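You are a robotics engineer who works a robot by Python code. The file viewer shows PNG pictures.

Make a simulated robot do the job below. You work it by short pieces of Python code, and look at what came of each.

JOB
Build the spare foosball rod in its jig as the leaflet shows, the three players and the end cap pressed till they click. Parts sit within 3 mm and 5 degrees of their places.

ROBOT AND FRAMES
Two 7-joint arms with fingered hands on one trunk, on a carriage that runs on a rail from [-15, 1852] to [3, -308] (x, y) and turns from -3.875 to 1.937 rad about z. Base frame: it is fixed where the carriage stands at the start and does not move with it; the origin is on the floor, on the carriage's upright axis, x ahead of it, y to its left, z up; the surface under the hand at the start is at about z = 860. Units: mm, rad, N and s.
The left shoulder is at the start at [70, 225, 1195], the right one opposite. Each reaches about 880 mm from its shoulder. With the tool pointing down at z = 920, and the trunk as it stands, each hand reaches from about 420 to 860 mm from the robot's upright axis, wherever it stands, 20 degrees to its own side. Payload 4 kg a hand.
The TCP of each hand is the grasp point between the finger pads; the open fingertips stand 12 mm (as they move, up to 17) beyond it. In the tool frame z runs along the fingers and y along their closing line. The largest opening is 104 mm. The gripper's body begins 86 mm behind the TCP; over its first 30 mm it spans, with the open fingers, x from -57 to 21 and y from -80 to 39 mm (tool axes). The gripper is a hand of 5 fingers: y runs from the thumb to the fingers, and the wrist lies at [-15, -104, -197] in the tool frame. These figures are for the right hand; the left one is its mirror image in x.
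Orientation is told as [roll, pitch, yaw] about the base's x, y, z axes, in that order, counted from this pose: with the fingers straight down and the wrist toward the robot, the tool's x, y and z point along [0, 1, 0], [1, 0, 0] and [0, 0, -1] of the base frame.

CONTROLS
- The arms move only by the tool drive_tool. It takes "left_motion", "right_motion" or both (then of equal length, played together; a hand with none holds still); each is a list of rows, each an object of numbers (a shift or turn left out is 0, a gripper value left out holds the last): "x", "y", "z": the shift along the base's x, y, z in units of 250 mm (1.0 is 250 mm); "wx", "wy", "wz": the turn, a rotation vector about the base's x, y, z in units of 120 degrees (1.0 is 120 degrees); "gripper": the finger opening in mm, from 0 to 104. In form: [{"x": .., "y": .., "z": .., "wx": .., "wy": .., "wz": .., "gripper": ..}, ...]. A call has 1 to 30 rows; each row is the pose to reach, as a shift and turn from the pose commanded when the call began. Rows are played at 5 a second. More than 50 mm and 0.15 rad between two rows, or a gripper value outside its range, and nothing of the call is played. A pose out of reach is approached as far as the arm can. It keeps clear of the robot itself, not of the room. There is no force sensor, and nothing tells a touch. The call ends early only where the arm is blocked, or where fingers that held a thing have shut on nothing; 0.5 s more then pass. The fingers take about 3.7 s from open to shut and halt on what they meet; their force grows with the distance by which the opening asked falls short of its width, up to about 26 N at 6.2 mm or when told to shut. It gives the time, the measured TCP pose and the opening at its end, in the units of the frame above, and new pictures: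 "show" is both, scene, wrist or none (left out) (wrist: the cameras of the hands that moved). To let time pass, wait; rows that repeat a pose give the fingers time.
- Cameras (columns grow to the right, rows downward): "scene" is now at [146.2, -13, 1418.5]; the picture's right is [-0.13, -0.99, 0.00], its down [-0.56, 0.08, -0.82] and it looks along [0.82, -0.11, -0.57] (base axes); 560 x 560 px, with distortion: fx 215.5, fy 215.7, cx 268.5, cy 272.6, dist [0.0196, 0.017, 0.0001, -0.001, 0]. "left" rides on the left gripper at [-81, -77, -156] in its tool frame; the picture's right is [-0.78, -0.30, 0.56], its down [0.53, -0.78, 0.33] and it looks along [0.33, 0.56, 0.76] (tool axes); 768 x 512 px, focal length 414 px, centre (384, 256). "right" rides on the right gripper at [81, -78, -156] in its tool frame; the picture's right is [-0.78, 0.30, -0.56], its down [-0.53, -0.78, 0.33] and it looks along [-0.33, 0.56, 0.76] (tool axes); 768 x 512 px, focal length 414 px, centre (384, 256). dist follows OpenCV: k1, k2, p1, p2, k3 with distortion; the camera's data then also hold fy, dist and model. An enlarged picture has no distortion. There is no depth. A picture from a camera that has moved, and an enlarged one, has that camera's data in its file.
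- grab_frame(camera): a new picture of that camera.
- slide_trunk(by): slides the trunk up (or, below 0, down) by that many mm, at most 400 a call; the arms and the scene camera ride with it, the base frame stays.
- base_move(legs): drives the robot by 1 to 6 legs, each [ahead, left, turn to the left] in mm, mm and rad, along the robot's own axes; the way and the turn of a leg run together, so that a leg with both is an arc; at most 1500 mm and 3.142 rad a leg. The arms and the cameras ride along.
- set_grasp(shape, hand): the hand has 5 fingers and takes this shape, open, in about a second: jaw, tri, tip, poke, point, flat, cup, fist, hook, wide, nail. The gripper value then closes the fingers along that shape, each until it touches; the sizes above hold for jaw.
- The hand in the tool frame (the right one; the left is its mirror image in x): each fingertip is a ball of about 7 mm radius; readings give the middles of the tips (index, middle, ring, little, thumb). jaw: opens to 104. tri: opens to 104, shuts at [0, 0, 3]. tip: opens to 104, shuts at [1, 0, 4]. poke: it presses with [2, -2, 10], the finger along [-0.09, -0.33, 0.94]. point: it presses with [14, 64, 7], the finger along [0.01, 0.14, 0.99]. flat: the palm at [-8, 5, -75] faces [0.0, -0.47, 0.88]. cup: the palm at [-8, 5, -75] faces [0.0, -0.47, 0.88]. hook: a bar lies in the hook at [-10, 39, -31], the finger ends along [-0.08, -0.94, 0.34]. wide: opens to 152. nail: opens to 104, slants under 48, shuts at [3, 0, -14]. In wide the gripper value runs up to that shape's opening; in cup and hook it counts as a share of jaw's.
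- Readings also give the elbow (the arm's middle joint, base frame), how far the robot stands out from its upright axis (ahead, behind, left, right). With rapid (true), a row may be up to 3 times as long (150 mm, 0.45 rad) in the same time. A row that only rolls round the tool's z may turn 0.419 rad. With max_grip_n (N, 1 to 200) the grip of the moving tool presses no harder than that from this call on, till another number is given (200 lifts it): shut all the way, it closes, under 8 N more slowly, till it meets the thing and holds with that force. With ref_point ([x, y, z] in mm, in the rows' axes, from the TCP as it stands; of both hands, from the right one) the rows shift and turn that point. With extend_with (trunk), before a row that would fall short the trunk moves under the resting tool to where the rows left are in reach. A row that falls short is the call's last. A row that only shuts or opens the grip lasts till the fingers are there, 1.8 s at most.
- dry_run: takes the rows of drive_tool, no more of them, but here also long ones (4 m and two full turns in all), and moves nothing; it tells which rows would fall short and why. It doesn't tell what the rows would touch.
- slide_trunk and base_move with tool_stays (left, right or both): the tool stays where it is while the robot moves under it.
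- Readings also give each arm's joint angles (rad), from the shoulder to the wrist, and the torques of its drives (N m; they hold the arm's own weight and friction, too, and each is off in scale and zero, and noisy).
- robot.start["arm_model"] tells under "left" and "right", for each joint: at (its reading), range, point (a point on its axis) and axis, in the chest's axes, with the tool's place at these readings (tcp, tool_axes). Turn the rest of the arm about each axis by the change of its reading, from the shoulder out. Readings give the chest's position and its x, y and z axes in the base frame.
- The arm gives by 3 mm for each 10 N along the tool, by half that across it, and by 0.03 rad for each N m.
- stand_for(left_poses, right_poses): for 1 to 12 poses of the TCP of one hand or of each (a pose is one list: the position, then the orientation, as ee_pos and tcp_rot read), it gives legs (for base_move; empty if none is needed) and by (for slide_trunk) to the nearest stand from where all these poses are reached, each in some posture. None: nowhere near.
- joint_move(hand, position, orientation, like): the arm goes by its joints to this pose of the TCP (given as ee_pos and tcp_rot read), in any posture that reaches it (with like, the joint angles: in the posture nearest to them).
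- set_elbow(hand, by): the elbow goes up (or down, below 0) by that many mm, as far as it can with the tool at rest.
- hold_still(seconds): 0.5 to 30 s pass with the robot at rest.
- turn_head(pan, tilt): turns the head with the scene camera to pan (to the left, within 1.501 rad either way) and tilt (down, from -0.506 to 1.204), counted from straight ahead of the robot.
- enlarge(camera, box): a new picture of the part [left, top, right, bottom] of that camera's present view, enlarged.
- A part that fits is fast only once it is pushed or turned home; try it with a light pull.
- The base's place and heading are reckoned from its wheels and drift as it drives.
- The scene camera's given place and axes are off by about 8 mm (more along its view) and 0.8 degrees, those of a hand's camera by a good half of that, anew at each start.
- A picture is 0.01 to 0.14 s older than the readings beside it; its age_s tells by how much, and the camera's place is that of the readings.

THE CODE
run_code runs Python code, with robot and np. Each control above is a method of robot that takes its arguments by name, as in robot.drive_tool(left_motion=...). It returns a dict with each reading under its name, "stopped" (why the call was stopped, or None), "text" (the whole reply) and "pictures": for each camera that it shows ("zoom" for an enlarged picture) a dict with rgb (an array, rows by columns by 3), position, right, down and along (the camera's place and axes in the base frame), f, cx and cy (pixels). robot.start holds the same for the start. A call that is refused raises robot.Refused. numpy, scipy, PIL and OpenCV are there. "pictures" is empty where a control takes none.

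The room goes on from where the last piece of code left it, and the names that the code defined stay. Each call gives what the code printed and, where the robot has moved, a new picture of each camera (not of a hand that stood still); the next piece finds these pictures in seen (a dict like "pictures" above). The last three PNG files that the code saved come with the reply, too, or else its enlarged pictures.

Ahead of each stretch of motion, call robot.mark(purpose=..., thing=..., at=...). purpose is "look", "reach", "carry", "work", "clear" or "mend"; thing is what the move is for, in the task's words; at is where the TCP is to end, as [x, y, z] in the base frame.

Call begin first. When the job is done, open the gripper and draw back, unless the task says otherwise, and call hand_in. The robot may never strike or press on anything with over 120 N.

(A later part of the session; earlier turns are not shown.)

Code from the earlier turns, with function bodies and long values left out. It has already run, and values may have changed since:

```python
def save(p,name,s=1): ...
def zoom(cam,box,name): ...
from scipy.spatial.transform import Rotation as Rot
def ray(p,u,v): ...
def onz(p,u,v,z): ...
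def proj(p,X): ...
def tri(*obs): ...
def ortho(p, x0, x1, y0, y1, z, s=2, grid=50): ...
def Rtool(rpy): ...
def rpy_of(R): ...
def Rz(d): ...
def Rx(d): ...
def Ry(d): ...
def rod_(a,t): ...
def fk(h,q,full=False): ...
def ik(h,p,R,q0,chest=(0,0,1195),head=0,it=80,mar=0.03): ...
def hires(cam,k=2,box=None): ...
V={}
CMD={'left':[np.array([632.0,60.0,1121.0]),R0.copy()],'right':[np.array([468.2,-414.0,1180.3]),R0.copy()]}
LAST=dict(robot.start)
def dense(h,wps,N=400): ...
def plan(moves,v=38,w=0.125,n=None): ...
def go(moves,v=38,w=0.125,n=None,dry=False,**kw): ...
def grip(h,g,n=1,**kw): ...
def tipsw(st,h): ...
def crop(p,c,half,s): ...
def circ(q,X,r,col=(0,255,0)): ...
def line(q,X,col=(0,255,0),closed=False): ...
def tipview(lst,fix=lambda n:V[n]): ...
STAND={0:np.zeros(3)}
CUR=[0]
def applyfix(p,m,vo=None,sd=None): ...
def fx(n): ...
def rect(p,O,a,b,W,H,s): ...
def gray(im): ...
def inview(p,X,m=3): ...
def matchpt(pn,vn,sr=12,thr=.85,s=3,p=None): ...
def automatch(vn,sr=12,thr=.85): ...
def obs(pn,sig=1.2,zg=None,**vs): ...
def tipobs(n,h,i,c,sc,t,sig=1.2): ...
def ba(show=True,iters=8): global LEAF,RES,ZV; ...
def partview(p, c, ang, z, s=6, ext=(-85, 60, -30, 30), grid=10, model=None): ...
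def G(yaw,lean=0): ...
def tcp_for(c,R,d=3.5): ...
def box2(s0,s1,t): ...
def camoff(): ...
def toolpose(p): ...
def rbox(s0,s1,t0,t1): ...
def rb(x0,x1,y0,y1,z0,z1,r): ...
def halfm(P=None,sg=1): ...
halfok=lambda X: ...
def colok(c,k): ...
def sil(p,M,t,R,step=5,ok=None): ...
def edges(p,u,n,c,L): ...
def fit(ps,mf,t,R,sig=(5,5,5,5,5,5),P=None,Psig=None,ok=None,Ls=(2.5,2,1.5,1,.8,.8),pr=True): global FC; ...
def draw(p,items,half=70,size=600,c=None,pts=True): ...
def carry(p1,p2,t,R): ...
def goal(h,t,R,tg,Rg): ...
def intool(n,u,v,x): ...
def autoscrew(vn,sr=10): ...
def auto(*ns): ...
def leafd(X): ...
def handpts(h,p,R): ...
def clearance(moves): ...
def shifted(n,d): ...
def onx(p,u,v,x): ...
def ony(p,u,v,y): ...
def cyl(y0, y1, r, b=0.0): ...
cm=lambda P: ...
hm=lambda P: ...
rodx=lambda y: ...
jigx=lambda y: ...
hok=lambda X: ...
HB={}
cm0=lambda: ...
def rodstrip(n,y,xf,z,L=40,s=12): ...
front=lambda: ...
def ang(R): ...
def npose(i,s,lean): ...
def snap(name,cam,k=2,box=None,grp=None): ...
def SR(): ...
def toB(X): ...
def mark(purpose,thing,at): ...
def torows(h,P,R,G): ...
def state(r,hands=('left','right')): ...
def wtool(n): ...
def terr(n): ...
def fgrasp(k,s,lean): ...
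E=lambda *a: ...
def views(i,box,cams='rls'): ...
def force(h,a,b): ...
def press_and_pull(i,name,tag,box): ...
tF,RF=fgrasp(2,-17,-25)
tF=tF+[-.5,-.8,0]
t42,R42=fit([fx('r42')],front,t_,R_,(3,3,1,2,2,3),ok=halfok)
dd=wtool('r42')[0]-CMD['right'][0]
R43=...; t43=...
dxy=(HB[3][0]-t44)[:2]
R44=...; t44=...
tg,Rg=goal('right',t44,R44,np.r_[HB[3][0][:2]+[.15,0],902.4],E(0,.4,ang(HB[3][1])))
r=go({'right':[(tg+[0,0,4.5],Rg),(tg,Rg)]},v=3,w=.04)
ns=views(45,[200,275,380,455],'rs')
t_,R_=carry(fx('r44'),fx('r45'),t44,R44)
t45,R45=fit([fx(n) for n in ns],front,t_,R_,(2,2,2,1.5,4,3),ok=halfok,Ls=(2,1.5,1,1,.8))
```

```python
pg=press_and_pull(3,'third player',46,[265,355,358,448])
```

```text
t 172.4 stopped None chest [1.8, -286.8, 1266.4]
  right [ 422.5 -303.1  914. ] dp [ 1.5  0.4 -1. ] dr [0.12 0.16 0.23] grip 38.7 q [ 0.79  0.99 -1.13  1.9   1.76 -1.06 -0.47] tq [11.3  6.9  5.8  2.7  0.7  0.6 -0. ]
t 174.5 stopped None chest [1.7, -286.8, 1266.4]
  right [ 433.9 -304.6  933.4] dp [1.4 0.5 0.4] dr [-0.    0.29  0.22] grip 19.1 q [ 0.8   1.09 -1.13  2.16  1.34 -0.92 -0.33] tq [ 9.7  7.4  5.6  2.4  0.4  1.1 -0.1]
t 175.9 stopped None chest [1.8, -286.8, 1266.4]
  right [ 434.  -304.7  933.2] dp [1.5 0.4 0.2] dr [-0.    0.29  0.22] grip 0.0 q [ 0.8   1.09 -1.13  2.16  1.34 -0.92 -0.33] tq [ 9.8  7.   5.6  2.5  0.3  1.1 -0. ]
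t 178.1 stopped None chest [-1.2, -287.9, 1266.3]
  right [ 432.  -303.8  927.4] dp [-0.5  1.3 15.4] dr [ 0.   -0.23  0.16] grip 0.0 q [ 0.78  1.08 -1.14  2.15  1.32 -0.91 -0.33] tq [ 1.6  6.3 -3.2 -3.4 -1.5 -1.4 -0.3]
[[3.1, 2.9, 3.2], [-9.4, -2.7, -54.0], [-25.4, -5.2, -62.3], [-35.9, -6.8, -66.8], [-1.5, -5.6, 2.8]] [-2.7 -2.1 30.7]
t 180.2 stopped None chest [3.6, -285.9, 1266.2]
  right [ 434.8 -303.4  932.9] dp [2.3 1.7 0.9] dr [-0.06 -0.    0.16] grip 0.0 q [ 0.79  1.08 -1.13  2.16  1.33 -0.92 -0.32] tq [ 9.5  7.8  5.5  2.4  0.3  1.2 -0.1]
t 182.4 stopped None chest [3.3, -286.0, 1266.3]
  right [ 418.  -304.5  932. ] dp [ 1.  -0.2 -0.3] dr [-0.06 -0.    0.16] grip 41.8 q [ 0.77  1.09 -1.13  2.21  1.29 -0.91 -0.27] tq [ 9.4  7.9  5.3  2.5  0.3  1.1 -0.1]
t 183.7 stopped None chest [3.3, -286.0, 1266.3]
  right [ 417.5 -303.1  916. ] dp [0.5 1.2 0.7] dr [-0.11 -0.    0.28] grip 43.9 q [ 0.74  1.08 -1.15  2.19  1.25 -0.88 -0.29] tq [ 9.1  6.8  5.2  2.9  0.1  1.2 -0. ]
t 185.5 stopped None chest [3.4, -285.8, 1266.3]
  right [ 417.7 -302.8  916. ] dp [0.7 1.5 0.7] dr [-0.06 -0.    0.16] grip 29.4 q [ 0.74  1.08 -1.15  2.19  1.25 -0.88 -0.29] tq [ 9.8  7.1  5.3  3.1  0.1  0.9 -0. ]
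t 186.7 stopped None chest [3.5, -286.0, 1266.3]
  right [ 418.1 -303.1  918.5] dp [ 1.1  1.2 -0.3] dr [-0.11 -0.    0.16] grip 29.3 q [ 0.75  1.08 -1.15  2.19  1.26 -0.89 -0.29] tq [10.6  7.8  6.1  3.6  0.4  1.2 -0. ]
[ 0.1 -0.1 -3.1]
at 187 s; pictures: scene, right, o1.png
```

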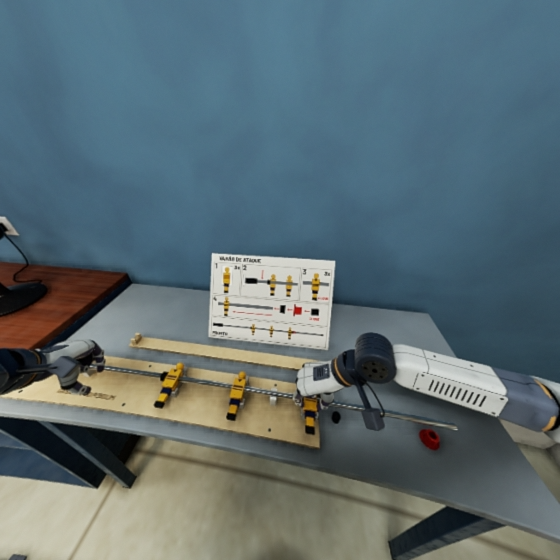

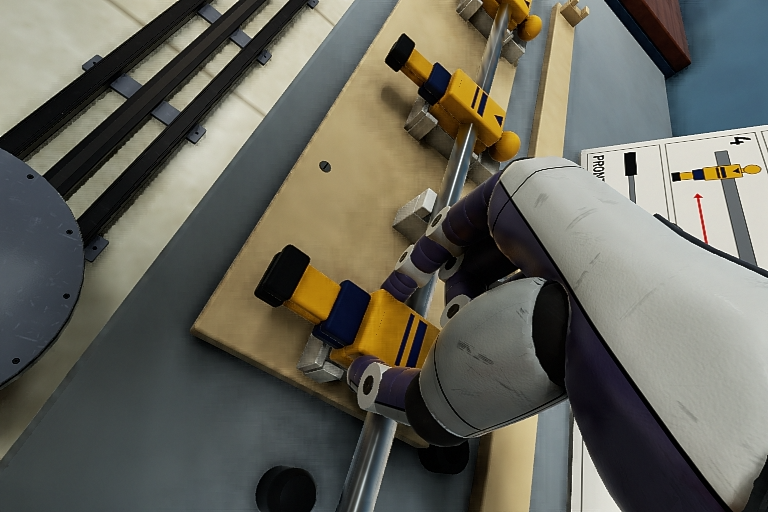

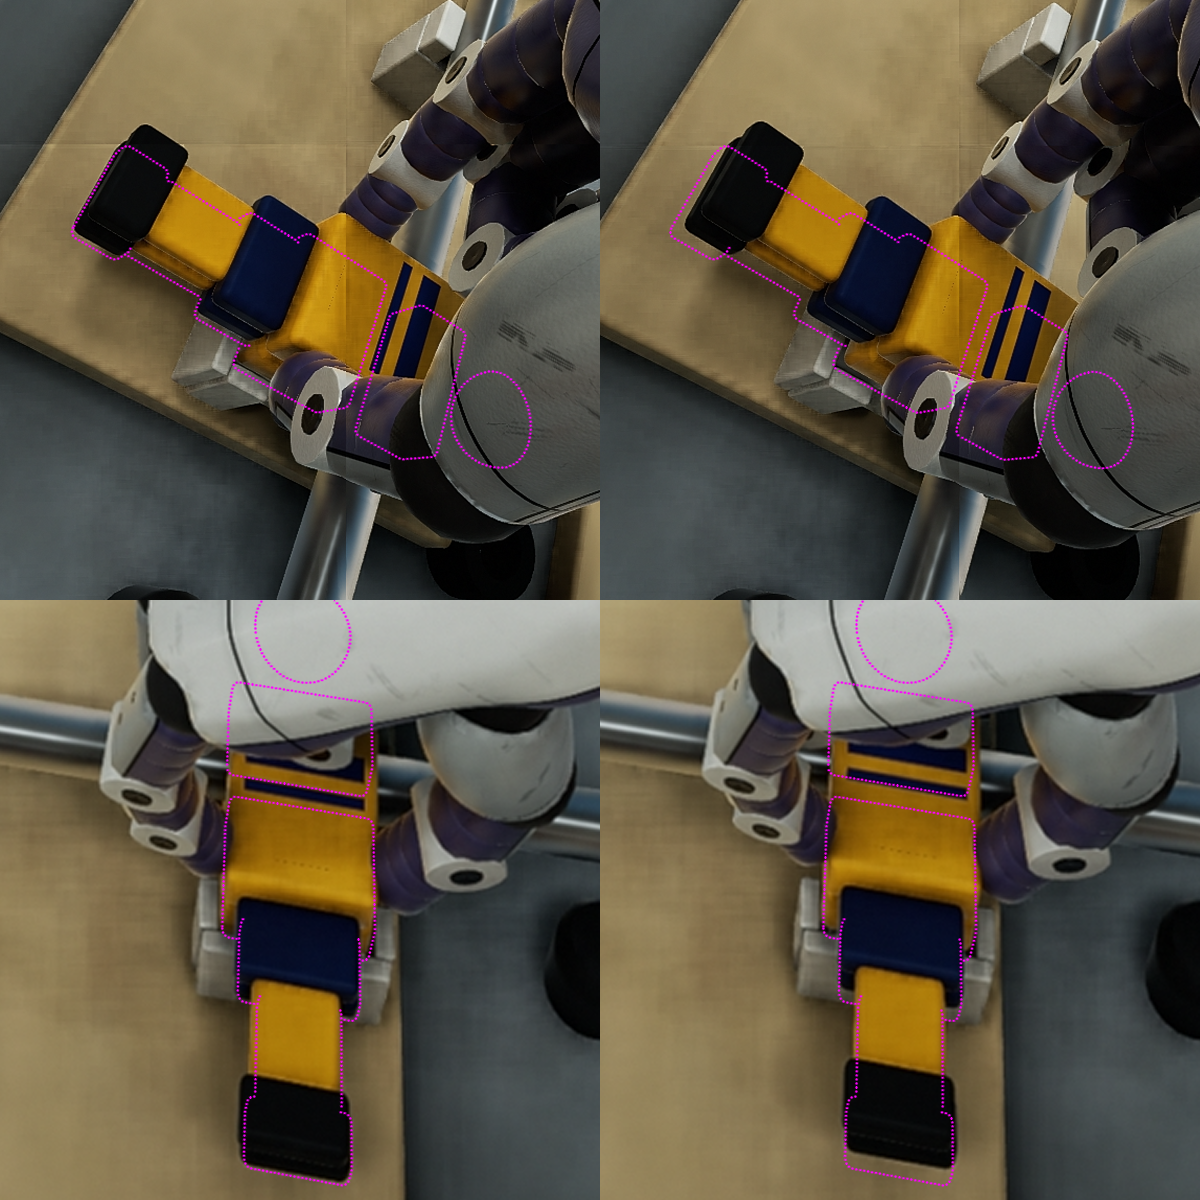

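```python
r=go({'right':[(pg+[-.4,-.5,-.2],)]},v=2)
CMD['right'][0]=CMD['right'][0]+[.4,.4,.2]
RU=Rx(-90)   # local +y (the leading end) points down
ringm=lambda P:[(cyl(-P[0],0,P[1],.6),'k')]
capm=lambda P:[(np.vstack([cyl(-P[0]+P[2],0,P[1]),cyl(-P[0],-5,P[1]-P[2])]),'k')]
bearm=lambda P:[(cyl(-P[0],-P[2],P[1]),'r'),(cyl(-P[2],0,P[3]),'r')]
S6=(3,3,1,.05,.05,.05)
tR,_,PR=fit([fx(n) for n in('r21','r22','r35z','n3b','s1','r16')],ringm,(502.5,-324.5,859.5),RU,S6,np.array([15,12.3]),[3,1],Ls=(3,2,1.5,1,1));print(PR)
tP,_,PP=fit([fx(n) for n in('r21','l4','l7','r19','r20','s1','s41','n3b')],capm,(423,-373.5,859.5),RU,S6,np.array([20,10.5,2]),[3,1,1],Ls=(3,2,1.5,1,1));print(PP)
tBr,_,PB=fit([fx(n) for n in('r23z','l4','l7','s1','s41')],bearm,(422,-587.5,859.5),RU,S6,np.array([23,12.5,3.5,21]),[3,1,1,2],Ls=(3,2,1.5,1,1));print(PB)
def br(im,g=.55): return np.clip(255*(im/255.)**g,0,255).astype(np.uint8)
rows=[[br(draw(fx(n),[(ringm(PR),tR,RU)],30,400,c=tR+[0,0,8])) for n in('r21','r22','r35z','n3b')],[br(draw(fx(n),[(capm(PP),tP,RU)],30,400,c=tP+[0,0,8])) for n in('r21','l4','r20','s41')],[draw(fx(n),[(bearm(PB),tBr,RU)],45,400,c=tBr+[0,0,12]) for n in('r23z','l4','l7','s41')]]
save(np.vstack([np.hstack(r_) for r_ in rows]),'o1.png')
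save(np.hstack([br(ortho(fx('n3b'),478,528,-350,-300,tR[2]+PR[0],10,5)),ortho(fx('s41'),397,447,-613,-563,tBr[2]+PB[0],10,5)]),'o2.png');save(V['r23z'],'o3.png',1.5)
```

```text
t 187.8 stopped None chest [3.2, -285.8, 1266.3]
  right [ 418.7 -303.3  916. ] dp [2.1 1.5 0.9] dr [-0.06 -0.    0.28] grip 29.3 q [ 0.74  1.09 -1.15  2.19  1.26 -0.88 -0.3 ] tq [ 9.6  9.1  5.6  2.3  0.   1.1 -0.1]
pos [ 504.48 -324.74  859.18] rpy [-90.  -0.  -0.] sd [0.08 0.08 0.15 0.05 0.05 0.05] n 223 rms 0.45
[16.511 12.528]
pos [ 422.89 -374.11  859.14] rpy [-90.  -0.   0.] sd [0.08 0.09 0.21 0.05 0.05 0.05] n 355 rms 0.76
[23.159 10.13   2.765]
pos [ 421.22 -586.34  859.81] rpy [-90.   0.   0.] sd [0.06 0.09 0.21 0.05 0.05 0.05] n 382 rms 0.76
[23.899 11.861  3.905 18.76 ]
at 188 s; pictures: scene, o1.png, o2.png, o3.png
```

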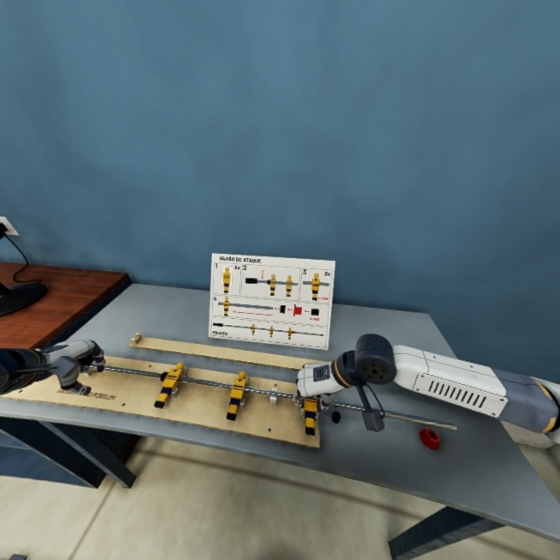

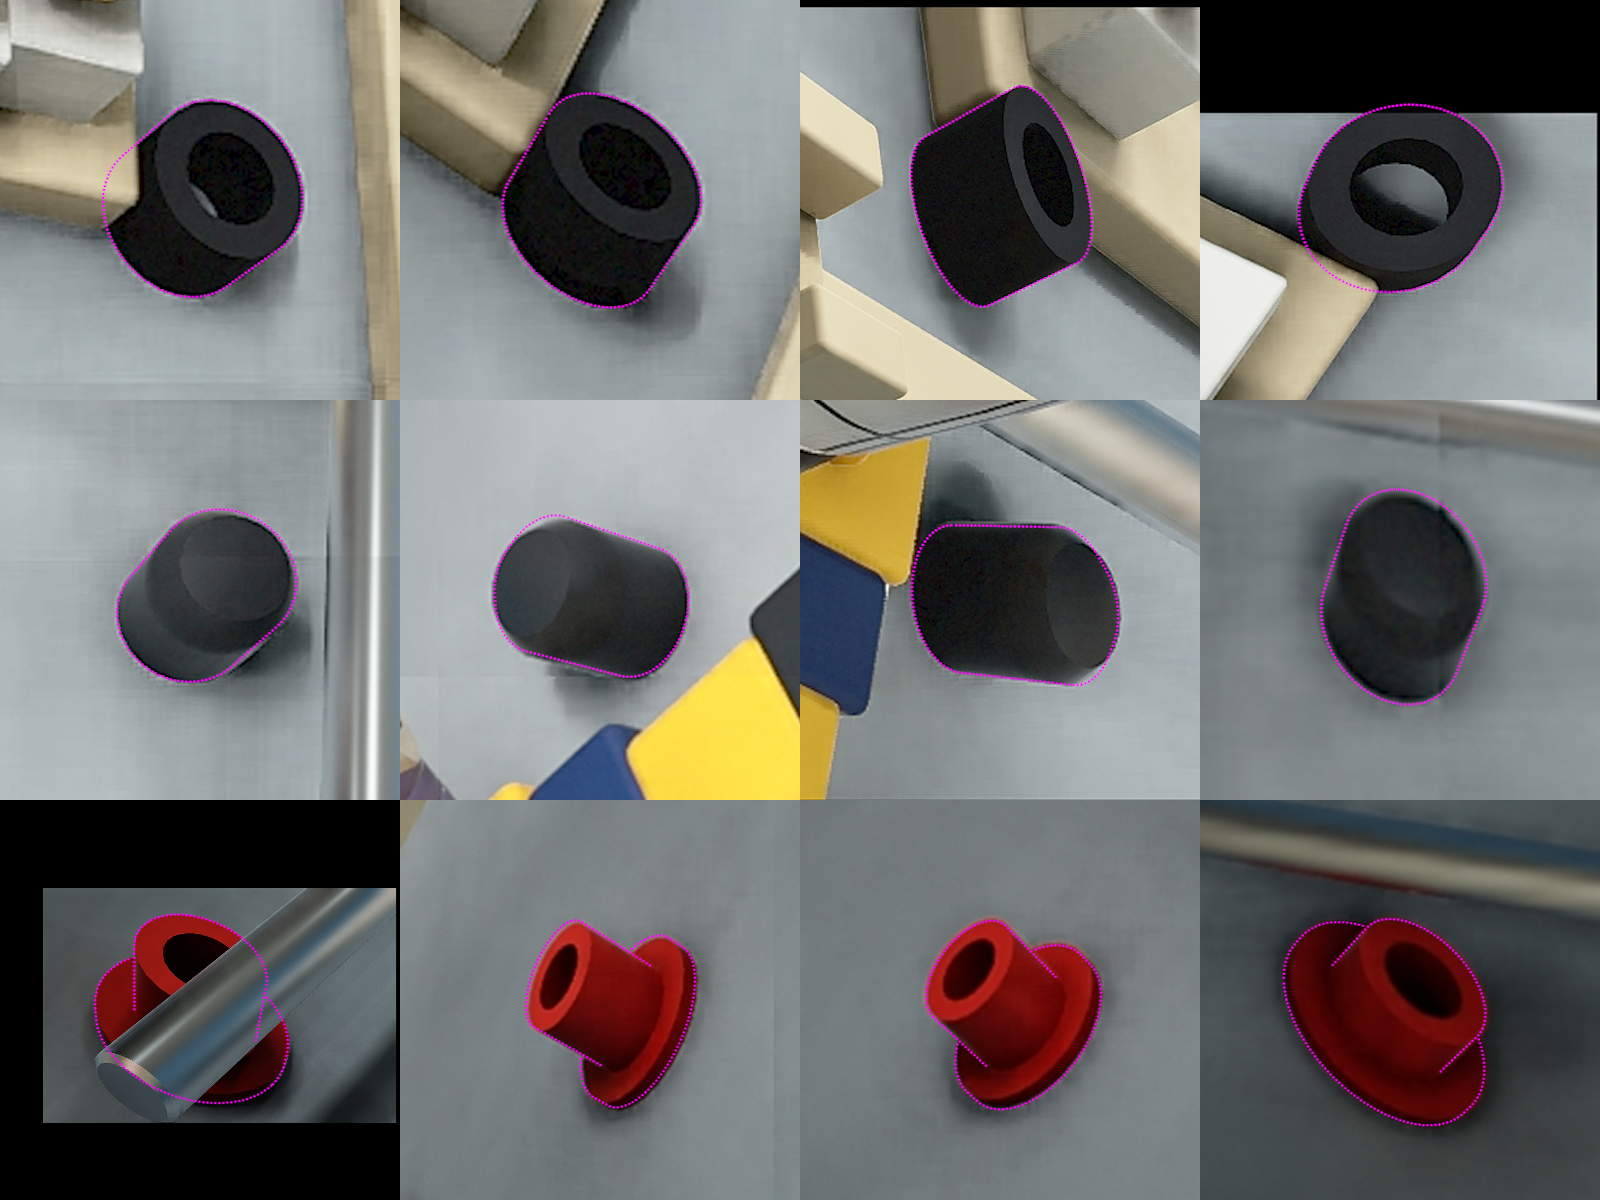

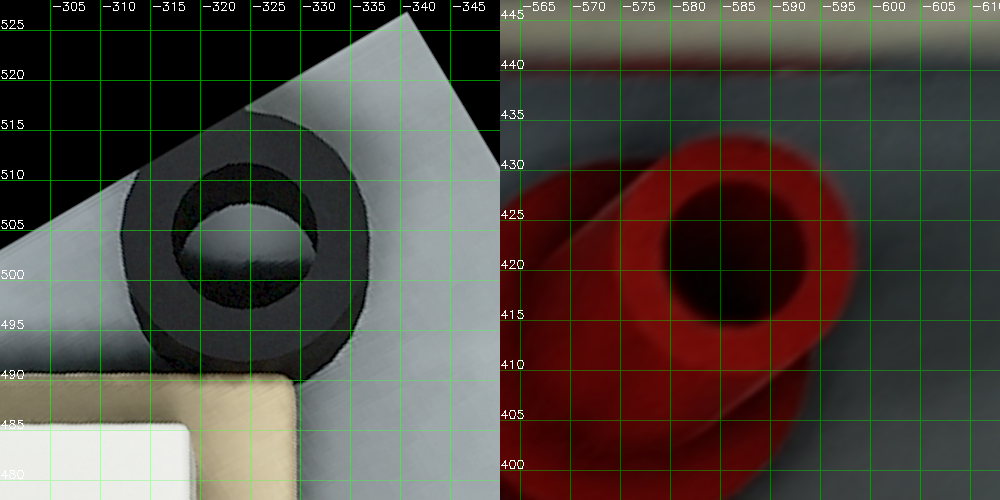

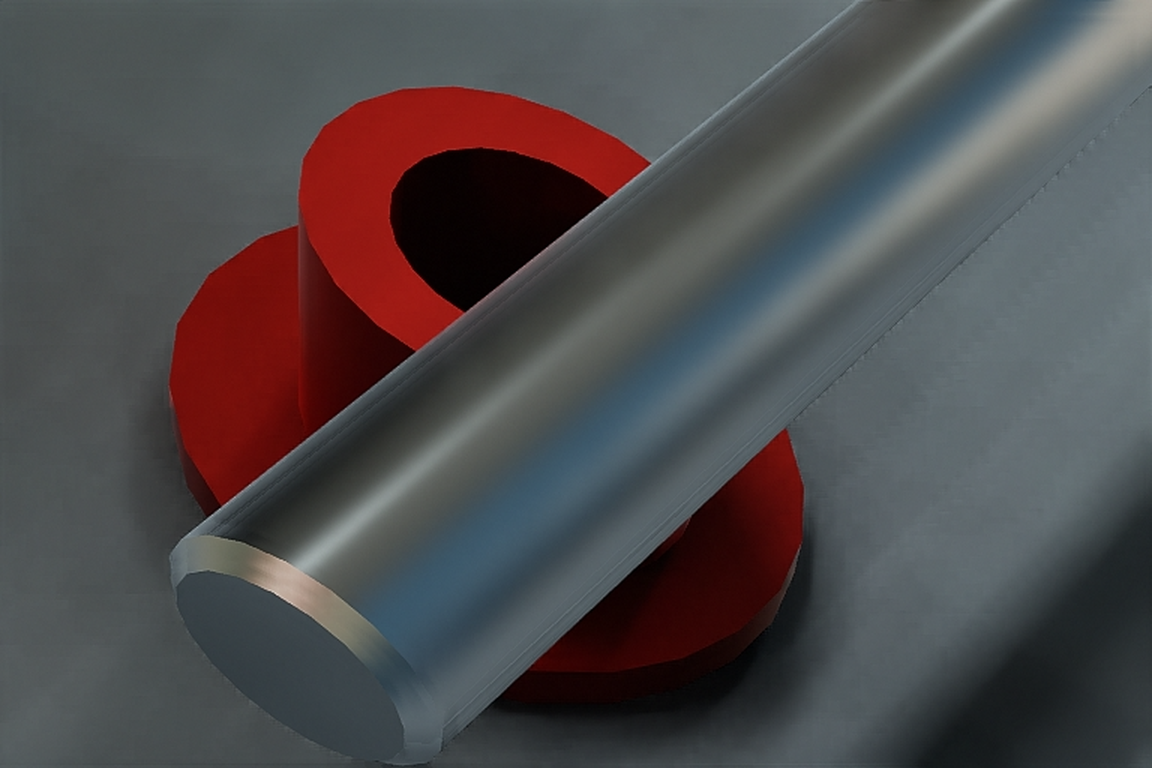

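```python
def hand(w):
    t=w/2+6;ch=[[(0,t,4,7),(2,t+10-(w-30)*.12,-11,8.5),(4,37+(w-30)*.3,-35,9.5),(7,24,-72,13)],[(0,-t,3,8),(0,-36-(w-30)*.38,-15,10),(2,-46-(w-30)*.15,-48,13),(5,-42,-80,18)],
    [(-9,-3.5,-47,7),(-11,4,-31,9),(-12,32.5,-30,9.5),(-12,24,-75,13)],[(-25,-7,-55,7),(-27,-1,-38,9),(-28,26,-35,9.5),(-30,22,-76,13)],[(-36,-8,-62,7),(-39,-3,-47,8),(-43,18,-45,9),(-46,18,-78,12)],
    [(3,5,-92,18),(0,-40,-120,22)],[(-38,5,-92,18),(-33,-40,-115,24)],[(-15,-62,-142,36),(-15,-104,-197,52)],[(15,-78,-162,8),(75,-86,-172,8)],[(86,-86,-167,26),(86,-86,-167,26)]]
    return np.vstack([np.linspace(c[i],c[i+1],4) for c in np.array(ch,object) for i in range(len(c)-1)]).astype(float)
BOX={'table':(312,870,-766,545,820,859.3),'board':(353,489.5,-330,525,859,872),'nest':(402,483,-327,-284,872,893),'pl':(362,482,-321,-290,890,916),'strip':(537,580,-431,297,859,872),'blk':(542,575,-424,-405,859,895),'cap':(413,433,-384,-364,859,883),'bear':(409,433,-598,-574,859,884)}
def envd(p,R,w,skip=()):
    S=hand(w);X=p+S[:,:3]@R.T;d={}
    for k,b in BOX.items():
        if k in skip:continue
        b=np.array(b).reshape(3,2);q=np.maximum(b[:,0]-X,X-b[:,1]);dd=np.linalg.norm(np.maximum(q,0),axis=1)+np.minimum(q.max(1),0)-S[:,3]
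        if k=='table':dd=np.delete(dd,[0,1,12,13])
        d[k]=dd.min()
    d['rod']=(np.sqrt((X[:,0]-jigx(X[:,1])+1)**2+(X[:,2]-902.6)**2+np.maximum(-630-X[:,1],0)**2)-7-S[:,3]).min();d['leaf']=(leafd(X)-S[:,3]).min()
    k=min(d,key=d.get);return round(d[k],1),k
CH=np.array([3,-286,1266.]);HD=18.3
def reach(p,R,q0=None,head=None,ch=None):
    q,e_,m,el,wr=ik('right',p,R,LAST['right_joint angles'] if q0 is None else q0,CH if ch is None else ch,HD if head is None else head,it=70);return q,('%.2f'%m if e_<1 else 'x%.0f'%e_),el
cR=np.r_[tR[:2],868.2]
print('ring pick')
for lean in(-35,-25,0,15,25,35,45):
    print(lean,' | '.join('%d: %s %s'%(yaw,'%.0f %s'%envd(tcp_for(cR,G(yaw,lean)),G(yaw,lean),36),reach(tcp_for(cR,G(yaw,lean)),G(yaw,lean))[1]) for yaw in(-70,-55,50,65,80,95,110)))
print('thread')
for lean in(-90,-75,-65,-55,-45,-30,-15,55,65):
    out=[]
    for ph in(-40,0,30,60,90,120):
        R_=Ry(ph)@G(0,lean);p_=tcp_for((439.5,-633+14,902.6),R_);out.append('%d: %s %s/%s'%(ph,'%.0f %s'%envd(p_,R_,30),reach(p_,R_)[1],reach(p_,R_,head=-5)[1]))
    print(lean,' | '.join(out))
```

```text
ring pick
-35 -70: -15 rod 0.33 | -55: -23 pl 0.38 | 50: 2 strip 0.80 | 65: 2 strip 0.96 | 80: 2 strip 0.77 | 95: 2 strip 0.57 | 110: -0 board 0.42
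-25 -70: -11 pl 0.28 | -55: -20 pl 0.36 | 50: 4 strip 0.68 | 65: 9 strip 0.81 | 80: 10 strip 0.92 | 95: 6 board 0.72 | 110: -0 board 0.56
0 -70: -3 board 0.08 | -55: -12 pl 0.15 | 50: 5 board 0.44 | 65: 9 board 0.52 | 80: 10 table 0.60 | 95: 4 pl 0.70 | 110: -4 pl 0.80
15 -70: -2 board 0.19 | -55: -7 board 0.17 | 50: 5 board 0.36 | 65: 7 pl 0.39 | 80: 0 pl 0.45 | 95: -9 pl 0.53 | 110: -12 pl 0.62
25 -70: -1 board 0.19 | -55: -7 board 0.19 | 50: 3 rod 0.34 | 65: -2 pl 0.34 | 80: -6 pl 0.37 | 95: -14 pl 0.44 | 110: -15 pl 0.53
35 -70: -1 board 0.14 | -55: -7 board 0.15 | 50: -5 rod 0.34 | 65: -6 pl 0.31 | 80: -11 pl 0.33 | 95: -15 pl 0.38 | 110: -20 pl 0.47
45 -70: -16 leaf 0.05 | -55: -6 board 0.08 | 50: -14 pl 0.37 | 65: -12 pl 0.32 | 80: -12 pl 0.31 | 95: -19 pl 0.35 | 110: -21 pl 0.44
thread
-90 -40: -38 table 0.16/0.25 | 0: -15 table 0.54/0.68 | 30: -18 table 0.55/0.65 | 60: -7 table x18/0.60 | 90: -3 table 0.46/0.68 | 120: -0 table x342/x332
-75 -40: -19 table 0.39/0.52 | 0: 5 table 0.03/0.69 | 30: 0 table x18/0.62 | 60: 3 table 0.03/0.72 | 90: -3 table 0.11/0.44 | 120: -5 table x394/0.07
-65 -40: -5 table x33/0.68 | 0: 6 rod 0.06/0.68 | 30: 6 rod 0.03/0.68 | 60: 6 rod 0.04/0.70 | 90: -3 table 0.31/0.31 | 120: -10 table x427/x6
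-55 -40: 6 rod x26/0.72 | 0: 6 rod 0.10/0.67 | 30: 6 rod 0.27/0.81 | 60: 6 rod 0.24/0.61 | 90: -3 table 0.44/0.20 | 120: -15 table 0.03/x35
-45 -40: 6 rod 0.62/0.76 | 0: 6 rod 0.14/0.71 | 30: 6 rod 0.32/0.90 | 60: 6 rod 0.47/0.53 | 90: -3 table 0.32/0.11 | 120: -20 table x15/x61
-30 -40: 6 rod 0.59/0.64 | 0: 6 rod 0.46/0.57 | 30: 6 rod 0.63/0.82 | 60: 6 rod 0.76/0.45 | 90: -3 table 0.20/0.03 | 120: -25 table x38/x92
-15 -40: 6 rod x37/0.47 | 0: 6 rod 0.31/0.44 | 30: 6 rod 0.54/0.75 | 60: 6 rod 0.61/0.38 | 90: -3 table 0.14/0.03 | 120: -28 table x50/x112
55 -40: -17 table 0.40/0.57 | 0: 6 rod 0.04/0.17 | 30: 6 rod 0.12/0.11 | 60: 6 rod 0.15/0.21 | 90: -3 table 0.14/0.12 | 120: -26 table 0.03/x12
65 -40: -42 table 0.46/0.52 | 0: 6 rod 0.30/0.21 | 30: 6 rod 0.04/0.09 | 60: 6 rod 0.11/0.19 | 90: -3 table 0.13/0.14 | 120: -22 table 0.04/0.03
at 188 s; pictures: none, as the robot has not moved
```

```python
cB_=np.r_[tBr[:2],874.5];cP=np.r_[tP[:2],872.]
for hd in(0,-8):
  print('HEAD',hd)
  for nm,c_,w_,sk,leans,yaws in(('ring',cR,36,(),(15,18,21),(52,58,64)),('bear',cB_,38,('bear',),(60,65,70,75),(80,90,100)),('cap',cP,34,('cap','bear'),(20,30,40,50),(90,105,120,135))):
    for lean in leans:
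        print(nm,lean,' | '.join('%d: %s %s el%s'%(yaw,'%.0f %s'%envd(tcp_for(c_,G(yaw,lean)),G(yaw,lean),w_,sk),*(lambda a:(a[1],a[2].round()))(reach(tcp_for(c_,G(yaw,lean)),G(yaw,lean),head=hd))) for yaw in yaws))
  for lean in(-30,-25,-20,-15):
    R_=G(.5,lean);print('slide',lean,[(envd(tcp_for((jigx(y)-1,y,902.6),R_),R_,26,('bear',)),reach(tcp_for((jigx(y),y,902.6),R_),R_,head=hd)[1]) for y in(-650,-500,-352)],
      'curled-rod',(lambda S:(np.sqrt(((S[:,:3]-[0,0,3.5])@R_.T)[:,0]**2+((S[:,:3]-[0,0,3.5])@R_.T)[:,2]**2)-7-S[:,3]).min().round(1))(hand(26)[24:]))
```

```text
HEAD 0
ring 15 52: 6 board 0.60 el[ 278. -675. 1049.] | 58: 7 board 0.61 el[ 278. -682. 1054.] | 64: 7 pl 0.62 el[ 279. -687. 1060.]
ring 18 52: 6 board 0.58 el[ 276. -672. 1045.] | 58: 7 board 0.59 el[ 275. -679. 1050.] | 64: 5 pl 0.60 el[ 276. -686. 1056.]
ring 21 52: 6 board 0.57 el[ 274. -668. 1040.] | 58: 5 pl 0.57 el[ 273. -677. 1045.] | 64: 2 pl 0.58 el[ 272. -684. 1051.]
bear 60 80: 11 table 0.39 el[  67. -842. 1188.] | 90: 11 table 0.47 el[  11. -824. 1147.] | 100: 11 table 0.55 el[ 100. -848. 1223.]
bear 65 80: 10 table 0.41 el[  64. -840. 1179.] | 90: 10 table 0.49 el[ -27. -795. 1106.] | 100: 10 table 0.58 el[  93. -847. 1211.]
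bear 70 80: 9 table 0.45 el[  62. -837. 1169.] | 90: 9 table 0.49 el[ -60. -749. 1062.] | 100: 9 table 0.61 el[  82. -844. 1195.]
bear 75 80: 8 table 0.49 el[  60. -834. 1158.] | 90: 8 table 0.52 el[ -78. -697. 1024.] | 100: 8 table 0.65 el[  54. -836. 1166.]
cap 20 90: -2 rod 0.39 el[ 222. -763. 1091.] | 105: -3 rod 0.48 el[ 232. -762. 1099.] | 120: -13 rod 0.58 el[ 245. -753. 1098.] | 135: -11 rod 0.68 el[ 261. -738. 1095.]
cap 30 90: 2 nest 0.33 el[ 202. -768. 1084.] | 105: 2 rod 0.41 el[ 211. -775. 1101.] | 120: -9 rod 0.51 el[ 221. -770. 1102.] | 135: -15 rod 0.63 el[ 233. -756. 1092.]
cap 40 90: 2 nest 0.29 el[ 179. -771. 1073.] | 105: 6 rod 0.37 el[ 192. -784. 1100.] | 120: -4 rod 0.47 el[ 202. -784. 1109.] | 135: -16 rod 0.59 el[ 205. -769. 1087.]
cap 50 90: 3 nest 0.29 el[ 152. -769. 1059.] | 105: 9 board 0.36 el[ 170. -789. 1094.] | 120: 1 rod 0.46 el[ 192. -794. 1119.] | 135: -10 rod 0.59 el[ 171. -772. 1071.]
slide -30 [((np.float64(12.9), 'rod'), '0.61'), ((np.float64(4.0), 'rod'), '0.34'), ((np.float64(4.0), 'rod'), '0.30')] curled-rod 6.4
slide -25 [((np.float64(12.9), 'rod'), '0.56'), ((np.float64(4.0), 'rod'), '0.31'), ((np.float64(4.0), 'rod'), '0.28')] curled-rod 10.2
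slide -20 [((np.float64(12.8), 'rod'), '0.51'), ((np.float64(4.0), 'rod'), '0.28'), ((np.float64(4.0), 'rod'), '0.28')] curled-rod 13.0
slide -15 [((np.float64(12.8), 'rod'), '0.46'), ((np.float64(4.0), 'rod'), '0.26'), ((np.float64(4.0), 'rod'), '0.28')] curled-rod 14.8
HEAD -8
ring 15 52: 6 board 0.71 el[ 254. -663. 1043.] | 58: 7 board 0.72 el[ 255. -669. 1048.] | 64: 7 pl 0.74 el[ 256. -674. 1053.]
ring 18 52: 6 board 0.70 el[ 252. -660. 1039.] | 58: 7 board 0.70 el[ 252. -667. 1044.] | 64: 5 pl 0.72 el[ 253. -673. 1049.]
ring 21 52: 6 board 0.68 el[ 250. -656. 1035.] | 58: 5 pl 0.69 el[ 249. -665. 1039.] | 64: 2 pl 0.70 el[ 249. -672. 1044.]
bear 60 80: 11 table 0.44 el[  -6. -821. 1117.] | 90: 11 table 0.51 el[  32. -843. 1162.] | 100: 11 table 0.50 el[ -40. -751. 1031.]
bear 65 80: 10 table 0.46 el[ -30. -803. 1092.] | 90: 10 table 0.54 el[   8. -832. 1136.] | 100: 10 table 0.63 el[  70. -850. 1191.]
bear 70 80: 9 table 0.49 el[ -57. -774. 1063.] | 90: 9 table 0.57 el[ -17. -815. 1108.] | 100: 9 table 0.66 el[  62. -847. 1177.]
bear 75 80: 8 table 0.53 el[ -83. -731. 1030.] | 90: 8 table 0.60 el[ -39. -792. 1080.] | 100: 8 table 0.70 el[  48. -841. 1158.]
cap 20 90: -2 rod 0.50 el[ 198. -750. 1072.] | 105: -3 rod 0.59 el[ 210. -749. 1080.] | 120: -13 rod 0.69 el[ 224. -739. 1082.] | 135: -11 rod 0.80 el[ 243. -724. 1084.]
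cap 30 90: 2 nest 0.42 el[ 177. -757. 1064.] | 105: 2 rod 0.51 el[ 187. -763. 1079.] | 120: -9 rod 0.61 el[ 198. -756. 1080.] | 135: -15 rod 0.74 el[ 214. -741. 1074.]
cap 40 90: 2 nest 0.38 el[ 153. -760. 1053.] | 105: 6 rod 0.46 el[ 167. -774. 1079.] | 120: -4 rod 0.57 el[ 175. -771. 1081.] | 135: -16 rod 0.70 el[ 184. -753. 1064.]
cap 50 90: 3 nest 0.36 el[ 125. -759. 1040.] | 105: 9 board 0.44 el[ 148. -781. 1077.] | 120: 1 rod 0.55 el[ 157. -782. 1084.] | 135: -10 rod 0.69 el[ 150. -755. 1046.]
slide -30 [((np.float64(12.9), 'rod'), '0.68'), ((np.float64(4.0), 'rod'), '0.43'), ((np.float64(4.0), 'rod'), '0.39')] curled-rod 6.4
slide -25 [((np.float64(12.9), 'rod'), '0.63'), ((np.float64(4.0), 'rod'), '0.40'), ((np.float64(4.0), 'rod'), '0.38')] curled-rod 10.2
slide -20 [((np.float64(12.8), 'rod'), '0.58'), ((np.float64(4.0), 'rod'), '0.37'), ((np.float64(4.0), 'rod'), '0.38')] curled-rod 13.0
slide -15 [((np.float64(12.8), 'rod'), '0.53'), ((np.float64(4.0), 'rod'), '0.35'), ((np.float64(4.0), 'rod'), '0.38')] curled-rod 14.8
at 188 s; pictures: none, as the robot has not moved
```

```python
RRg=G(57,18);tRg=tcp_for(cR+.8*RRg[:,1],RRg);c=CMD['right'][0]
mark('clear','third player',c+[0,0,35])
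grip('right',44)
mark('reach','bumper',tRg)
r=go({'right':[(c+[0,0,30],),(tRg+[-8,0,75],G(62,15),36)]},v=30)
r=robot.base_move(legs=[[0,0,-0.425]],tool_stays='right');state(r);print(r['chest axes'],r['robot x, y, heading'])
STAND[2]=STAND[1].copy();CUR[0]=2
snap('r47','right');snap('l47','left');snap('s47','scene',4,[0,235,420,515])
print(automatch('s47',14,.9),autoscrew('s47',14));ba(False);auto('s47','l47','r47');ba(['s47','l47','r47']);terr('r47')
CMD['left']=list(carry(fx('s41'),fx('s47'),*CMD['left']))
save(V['s47'],'o1.png');save(V['r47'],'o2.png')
```

```text
t 189.2 stopped None chest [3.3, -286.0, 1266.3]
  right [ 418.8 -303.7  916. ] dp [1.8 0.7 0.7] dr [-0.06 -0.    0.16] grip 44.8 q [ 0.74  1.09 -1.15  2.19  1.26 -0.88 -0.29] tq [ 9.1  7.   5.3  3.   0.2  1.1 -0. ]
t 191.6 stopped None chest [3.3, -286.0, 1266.1]
  right [ 496.3 -323.8  945.6] dp [ 0.3 -0.3 -0.9] dr [-0.03  0.2  -0.11] grip 35.8 q [ 0.74  1.07 -1.09  2.28  0.65 -1.08  0.37] tq [10.1  6.9  5.4  2.6 -0.6  0.8 -0.1]
t 195.5 stopped None chest [2.3, -286.4, 1265.8]
  left [ 516.7   -1.5 1021.1] dp [ 166.  -189.7    1.3] dr [  0.13   0.02 -24.75] grip 32.7 q [ 1.14  1.45 -1.27  2.18  1.01 -0.99  0.78] tq [ 9.2  5.6  7.7  2.8 -0.3  0.3  0. ]
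  right [ 495.  -325.6  946.6] dp [-1.  -2.1  0.1] dr [ 0.16  0.29 -0.28] grip 35.8 q [ 0.94  0.49 -1.24  1.94  0.75 -1.14  0.08] tq [14.3 -1.2  5.8  3.  -0.4  1.  -0.1]
[[0.9941, -0.1087, -0.0001], [0.1087, 0.9941, 0.0001], [0.0001, -0.0001, 1.0]] [-0.6, -283.3, -0.107]
60 ['scr2', 'scr3', 'scr4']
s47 60 ['scr2', 'scr3', 'scr4']
l47 22 []
r47 13 ['scr3']
scene [-2.  -3.1 -3.2  2.5  9.5 16.3  0.4] sd [0.5 0.7 0.8 0.9 0.7 0.5 1.1]
left [-1.1 -0.2 -1.9 -1.1 -1.3  6.  -0.6] sd [0.4 0.4 0.6 0.9 1.  0.7 1.6]
right [-2.   2.7  8.3 -9.1  2.4  2.5 -1.4] sd [0.4 0.4 0.6 0.9 0.7 0.6 1.6]
z {'board': (np.float64(872.0), np.float64(0.5)), 'cr': (np.float64(894.9), np.float64(0.8)), 'peg': (np.float64(875.7), np.float64(0.6))} leaf [692.3 -10.1 173.4] stands {1: array([-0.1, -0.4,  0.2]), 2: array([-0.3, -0.3,  0.2])}
  l47 22 med 0.12 off [ 0.4  0.1  0.5  0.1 -0.5 -0.1] {}
  r47 14 med 0.18 off [-0.  -0.  -0.  -0.6 -0.4  0.4] {}
  s47 63 med 0.09 off [-0.4 -0.1 -0.  -0.2  0.1 -0.1] {}
r47 tool-cmd [-0.76 -1.53 -0.78] [ 0.15  0.31 -0.18]
at 196 s; pictures: scene, right, left, o1.png, o2.png
```

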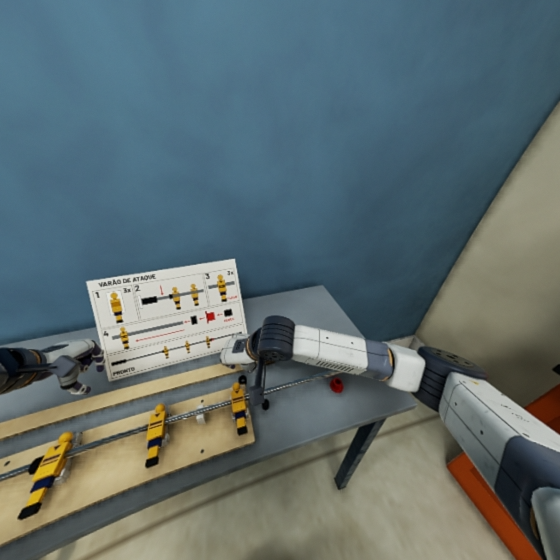

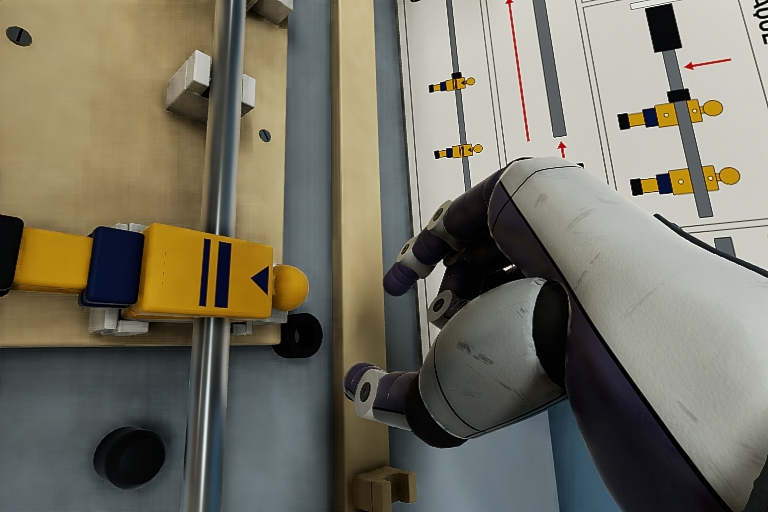

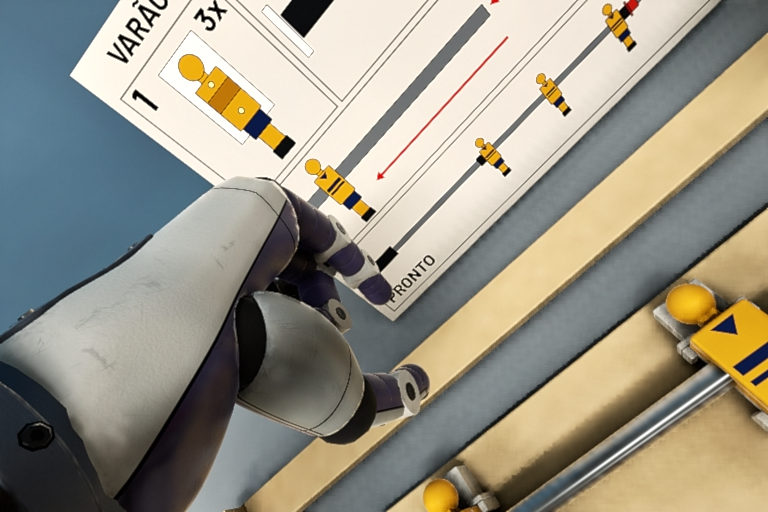

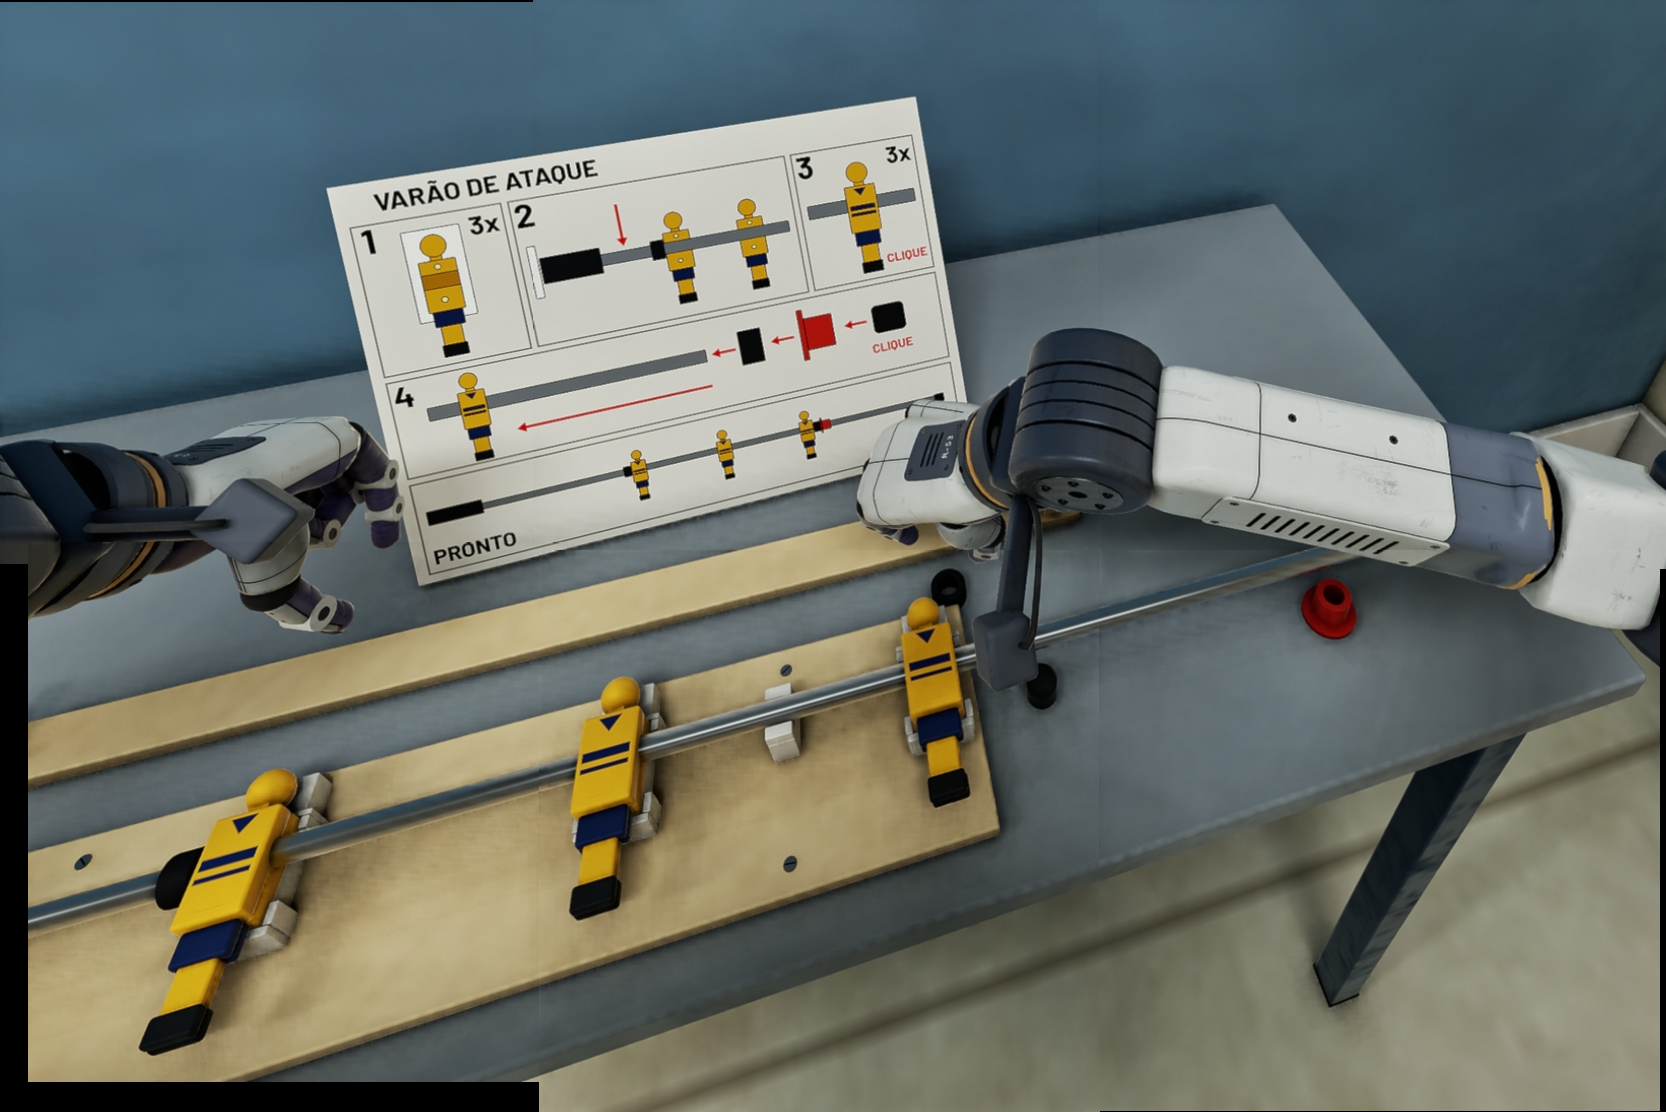

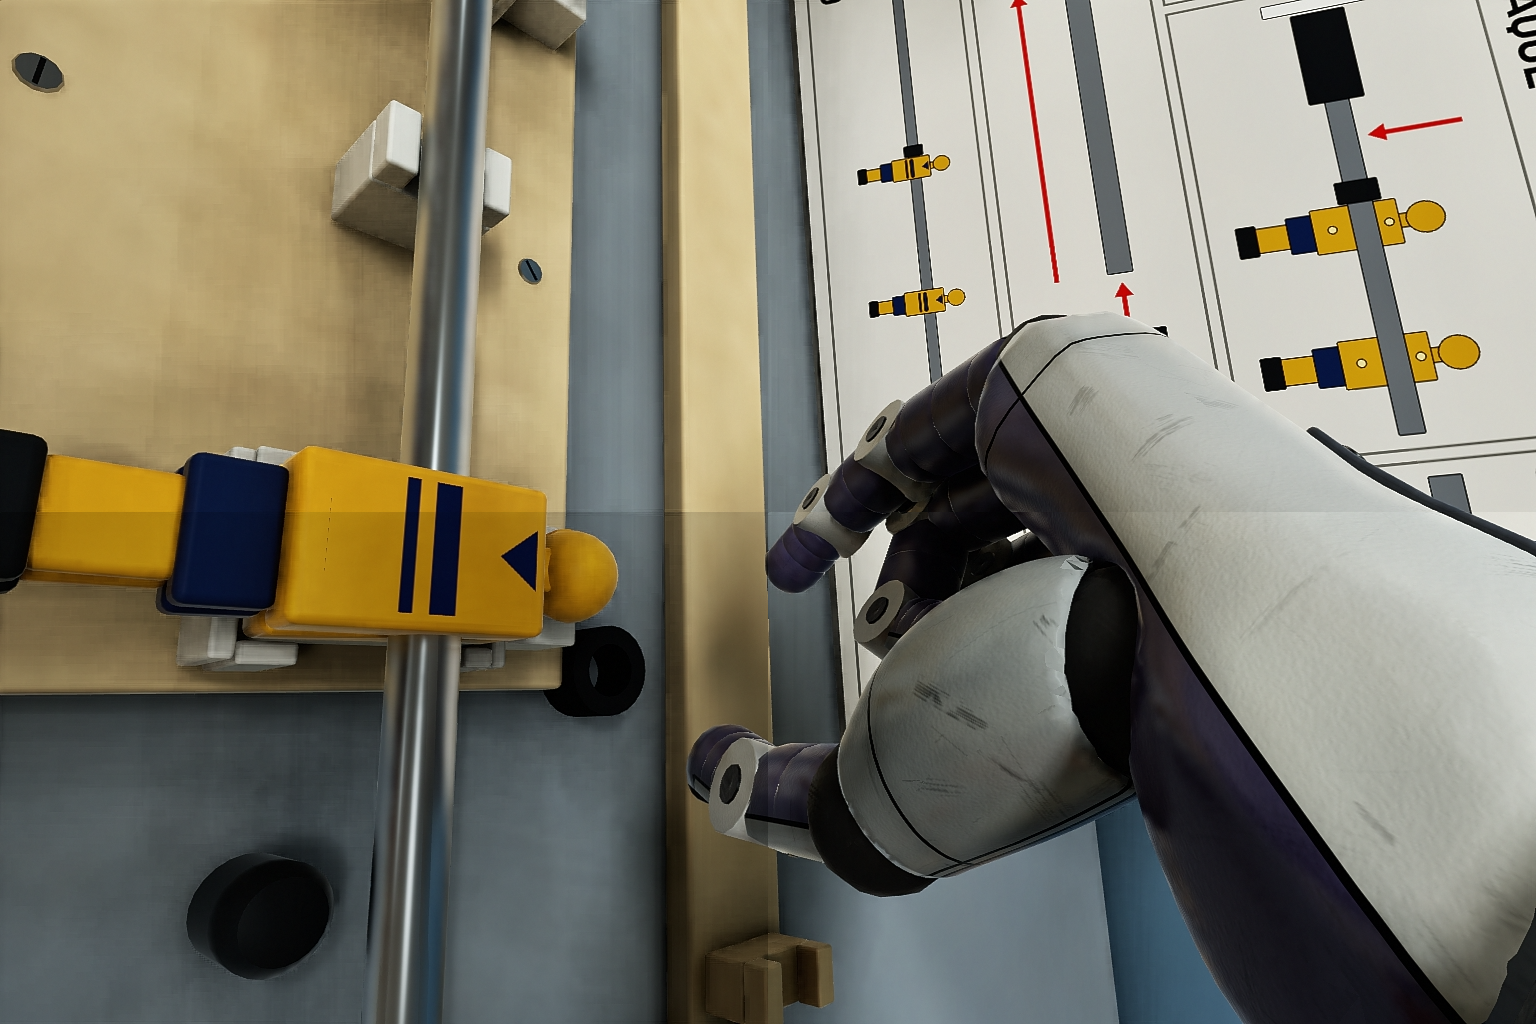

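```python
CMD['right'][0]=CMD['right'][0]+[-.9,-1.7,-.4];CMD['right'][1]=Rot.from_rotvec(np.radians([.1,.25,-.15])).as_matrix()@CMD['right'][1];HD=-6.2
ring=lambda:ringm(PR);cap=lambda:capm(PP);bear=lambda:bearm(PB)
tR,_,PR=fit([fx(n) for n in('r21','r22','r35z','n3b','s1','r16','r47','s47')],ringm,tR,RU,S6,PR,[1,.5],Ls=(1.5,1,1));print(PR)
PL={}
for i,vs in((1,('s47','l47')),(2,('s47',)),(3,('s47','r47'))): PL[i]=fit([fx(n) for n in vs],front,np.r_[HB[i][0][:2],902.2],HB[i][1],(2,2,1 if len(vs)>1 else .1,.5,.5,2),ok=halfok)
def pathd(W,skip=()):
    P,R,Gw=plan({'right':W},n=60)['right'];d=[envd(p,r_,max(g,20),skip) for p,r_,g in zip(P,R,Gw)];i=int(np.argmin([x[0] for x in d]));print('path clearance',d[i],'at',i,P[i].round(),[x[0].item() for x in d[::6]])
cR=np.r_[tR[:2],868.2];tRg=tcp_for(cR+1.2*RRg[:,1],RRg)
pathd([(tRg+[2,0,40],RRg),(tRg+[0,0,18],RRg,36),(tRg,)])
r=go({'right':[(tRg+[2,0,40],RRg),(tRg+[0,0,18],RRg,36)]},v=20)
ns=views(48,[160,300,340,420],'rs')
t_,R_=fit([fx('r48')],ring,tR,RU,(3,3,.1,.05,.05,.05))
save(np.hstack([br(draw(fx(n),[(ring(),t_,R_)],55,800,c=t_+[0,0,12]),.7) for n in ns]),'o1.png')
```

```text
pos [ 504.49 -324.81  859.23] rpy [-90.  -0.   0.] sd [0.07 0.07 0.15 0.05 0.05 0.05] n 291 rms 0.46
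[16.527 12.512]
pos [433.99  74.65 902.47] rpy [0.08 0.3  0.62] sd [0.22 0.36 0.57 0.48 0.27 0.21] n 173 rms 0.7
pos [ 435.89 -114.66  902.2 ] rpy [-0.    0.19  0.48] sd [0.2  0.13 0.1  0.48 0.34 0.18] n 140 rms 0.61
pos [ 437.43 -304.89  902.05] rpy [ 0.13 -0.08 -0.19] sd [0.14 0.09 0.29 0.43 0.25 0.1 ] n 273 rms 0.63
path clearance (np.float64(6.1), 'board') at 54 [ 504. -323.  876.] [29.2, 23.2, 19.1, 17.7, 17.4, 13.3, 11.3, 11.1, 8.0, 6.1]
t 197.1 stopped None chest [2.2, -286.3, 1265.8]
  right [ 504.5 -323.   891.7] dp [0.3 0.2 2.2] dr [0.03 0.26 0.14] grip 35.8 q [ 0.85  0.45 -1.29  1.86  0.53 -1.09  0.15] tq [13.2 -0.7  5.4  4.2 -0.5  1.  -0. ]
r48 11 ['scr3']
s48 20 ['scr3']
r48 tool-cmd [-0.59  0.5   0.52] [-0.05  0.23  0.16]
pos [ 505.   -326.9   859.24] rpy [-90.   0.  -0.] sd [2.86 0.36 0.1  0.05 0.05 0.05] n 4 rms 0.68
at 197 s; pictures: scene, right, o1.png
```

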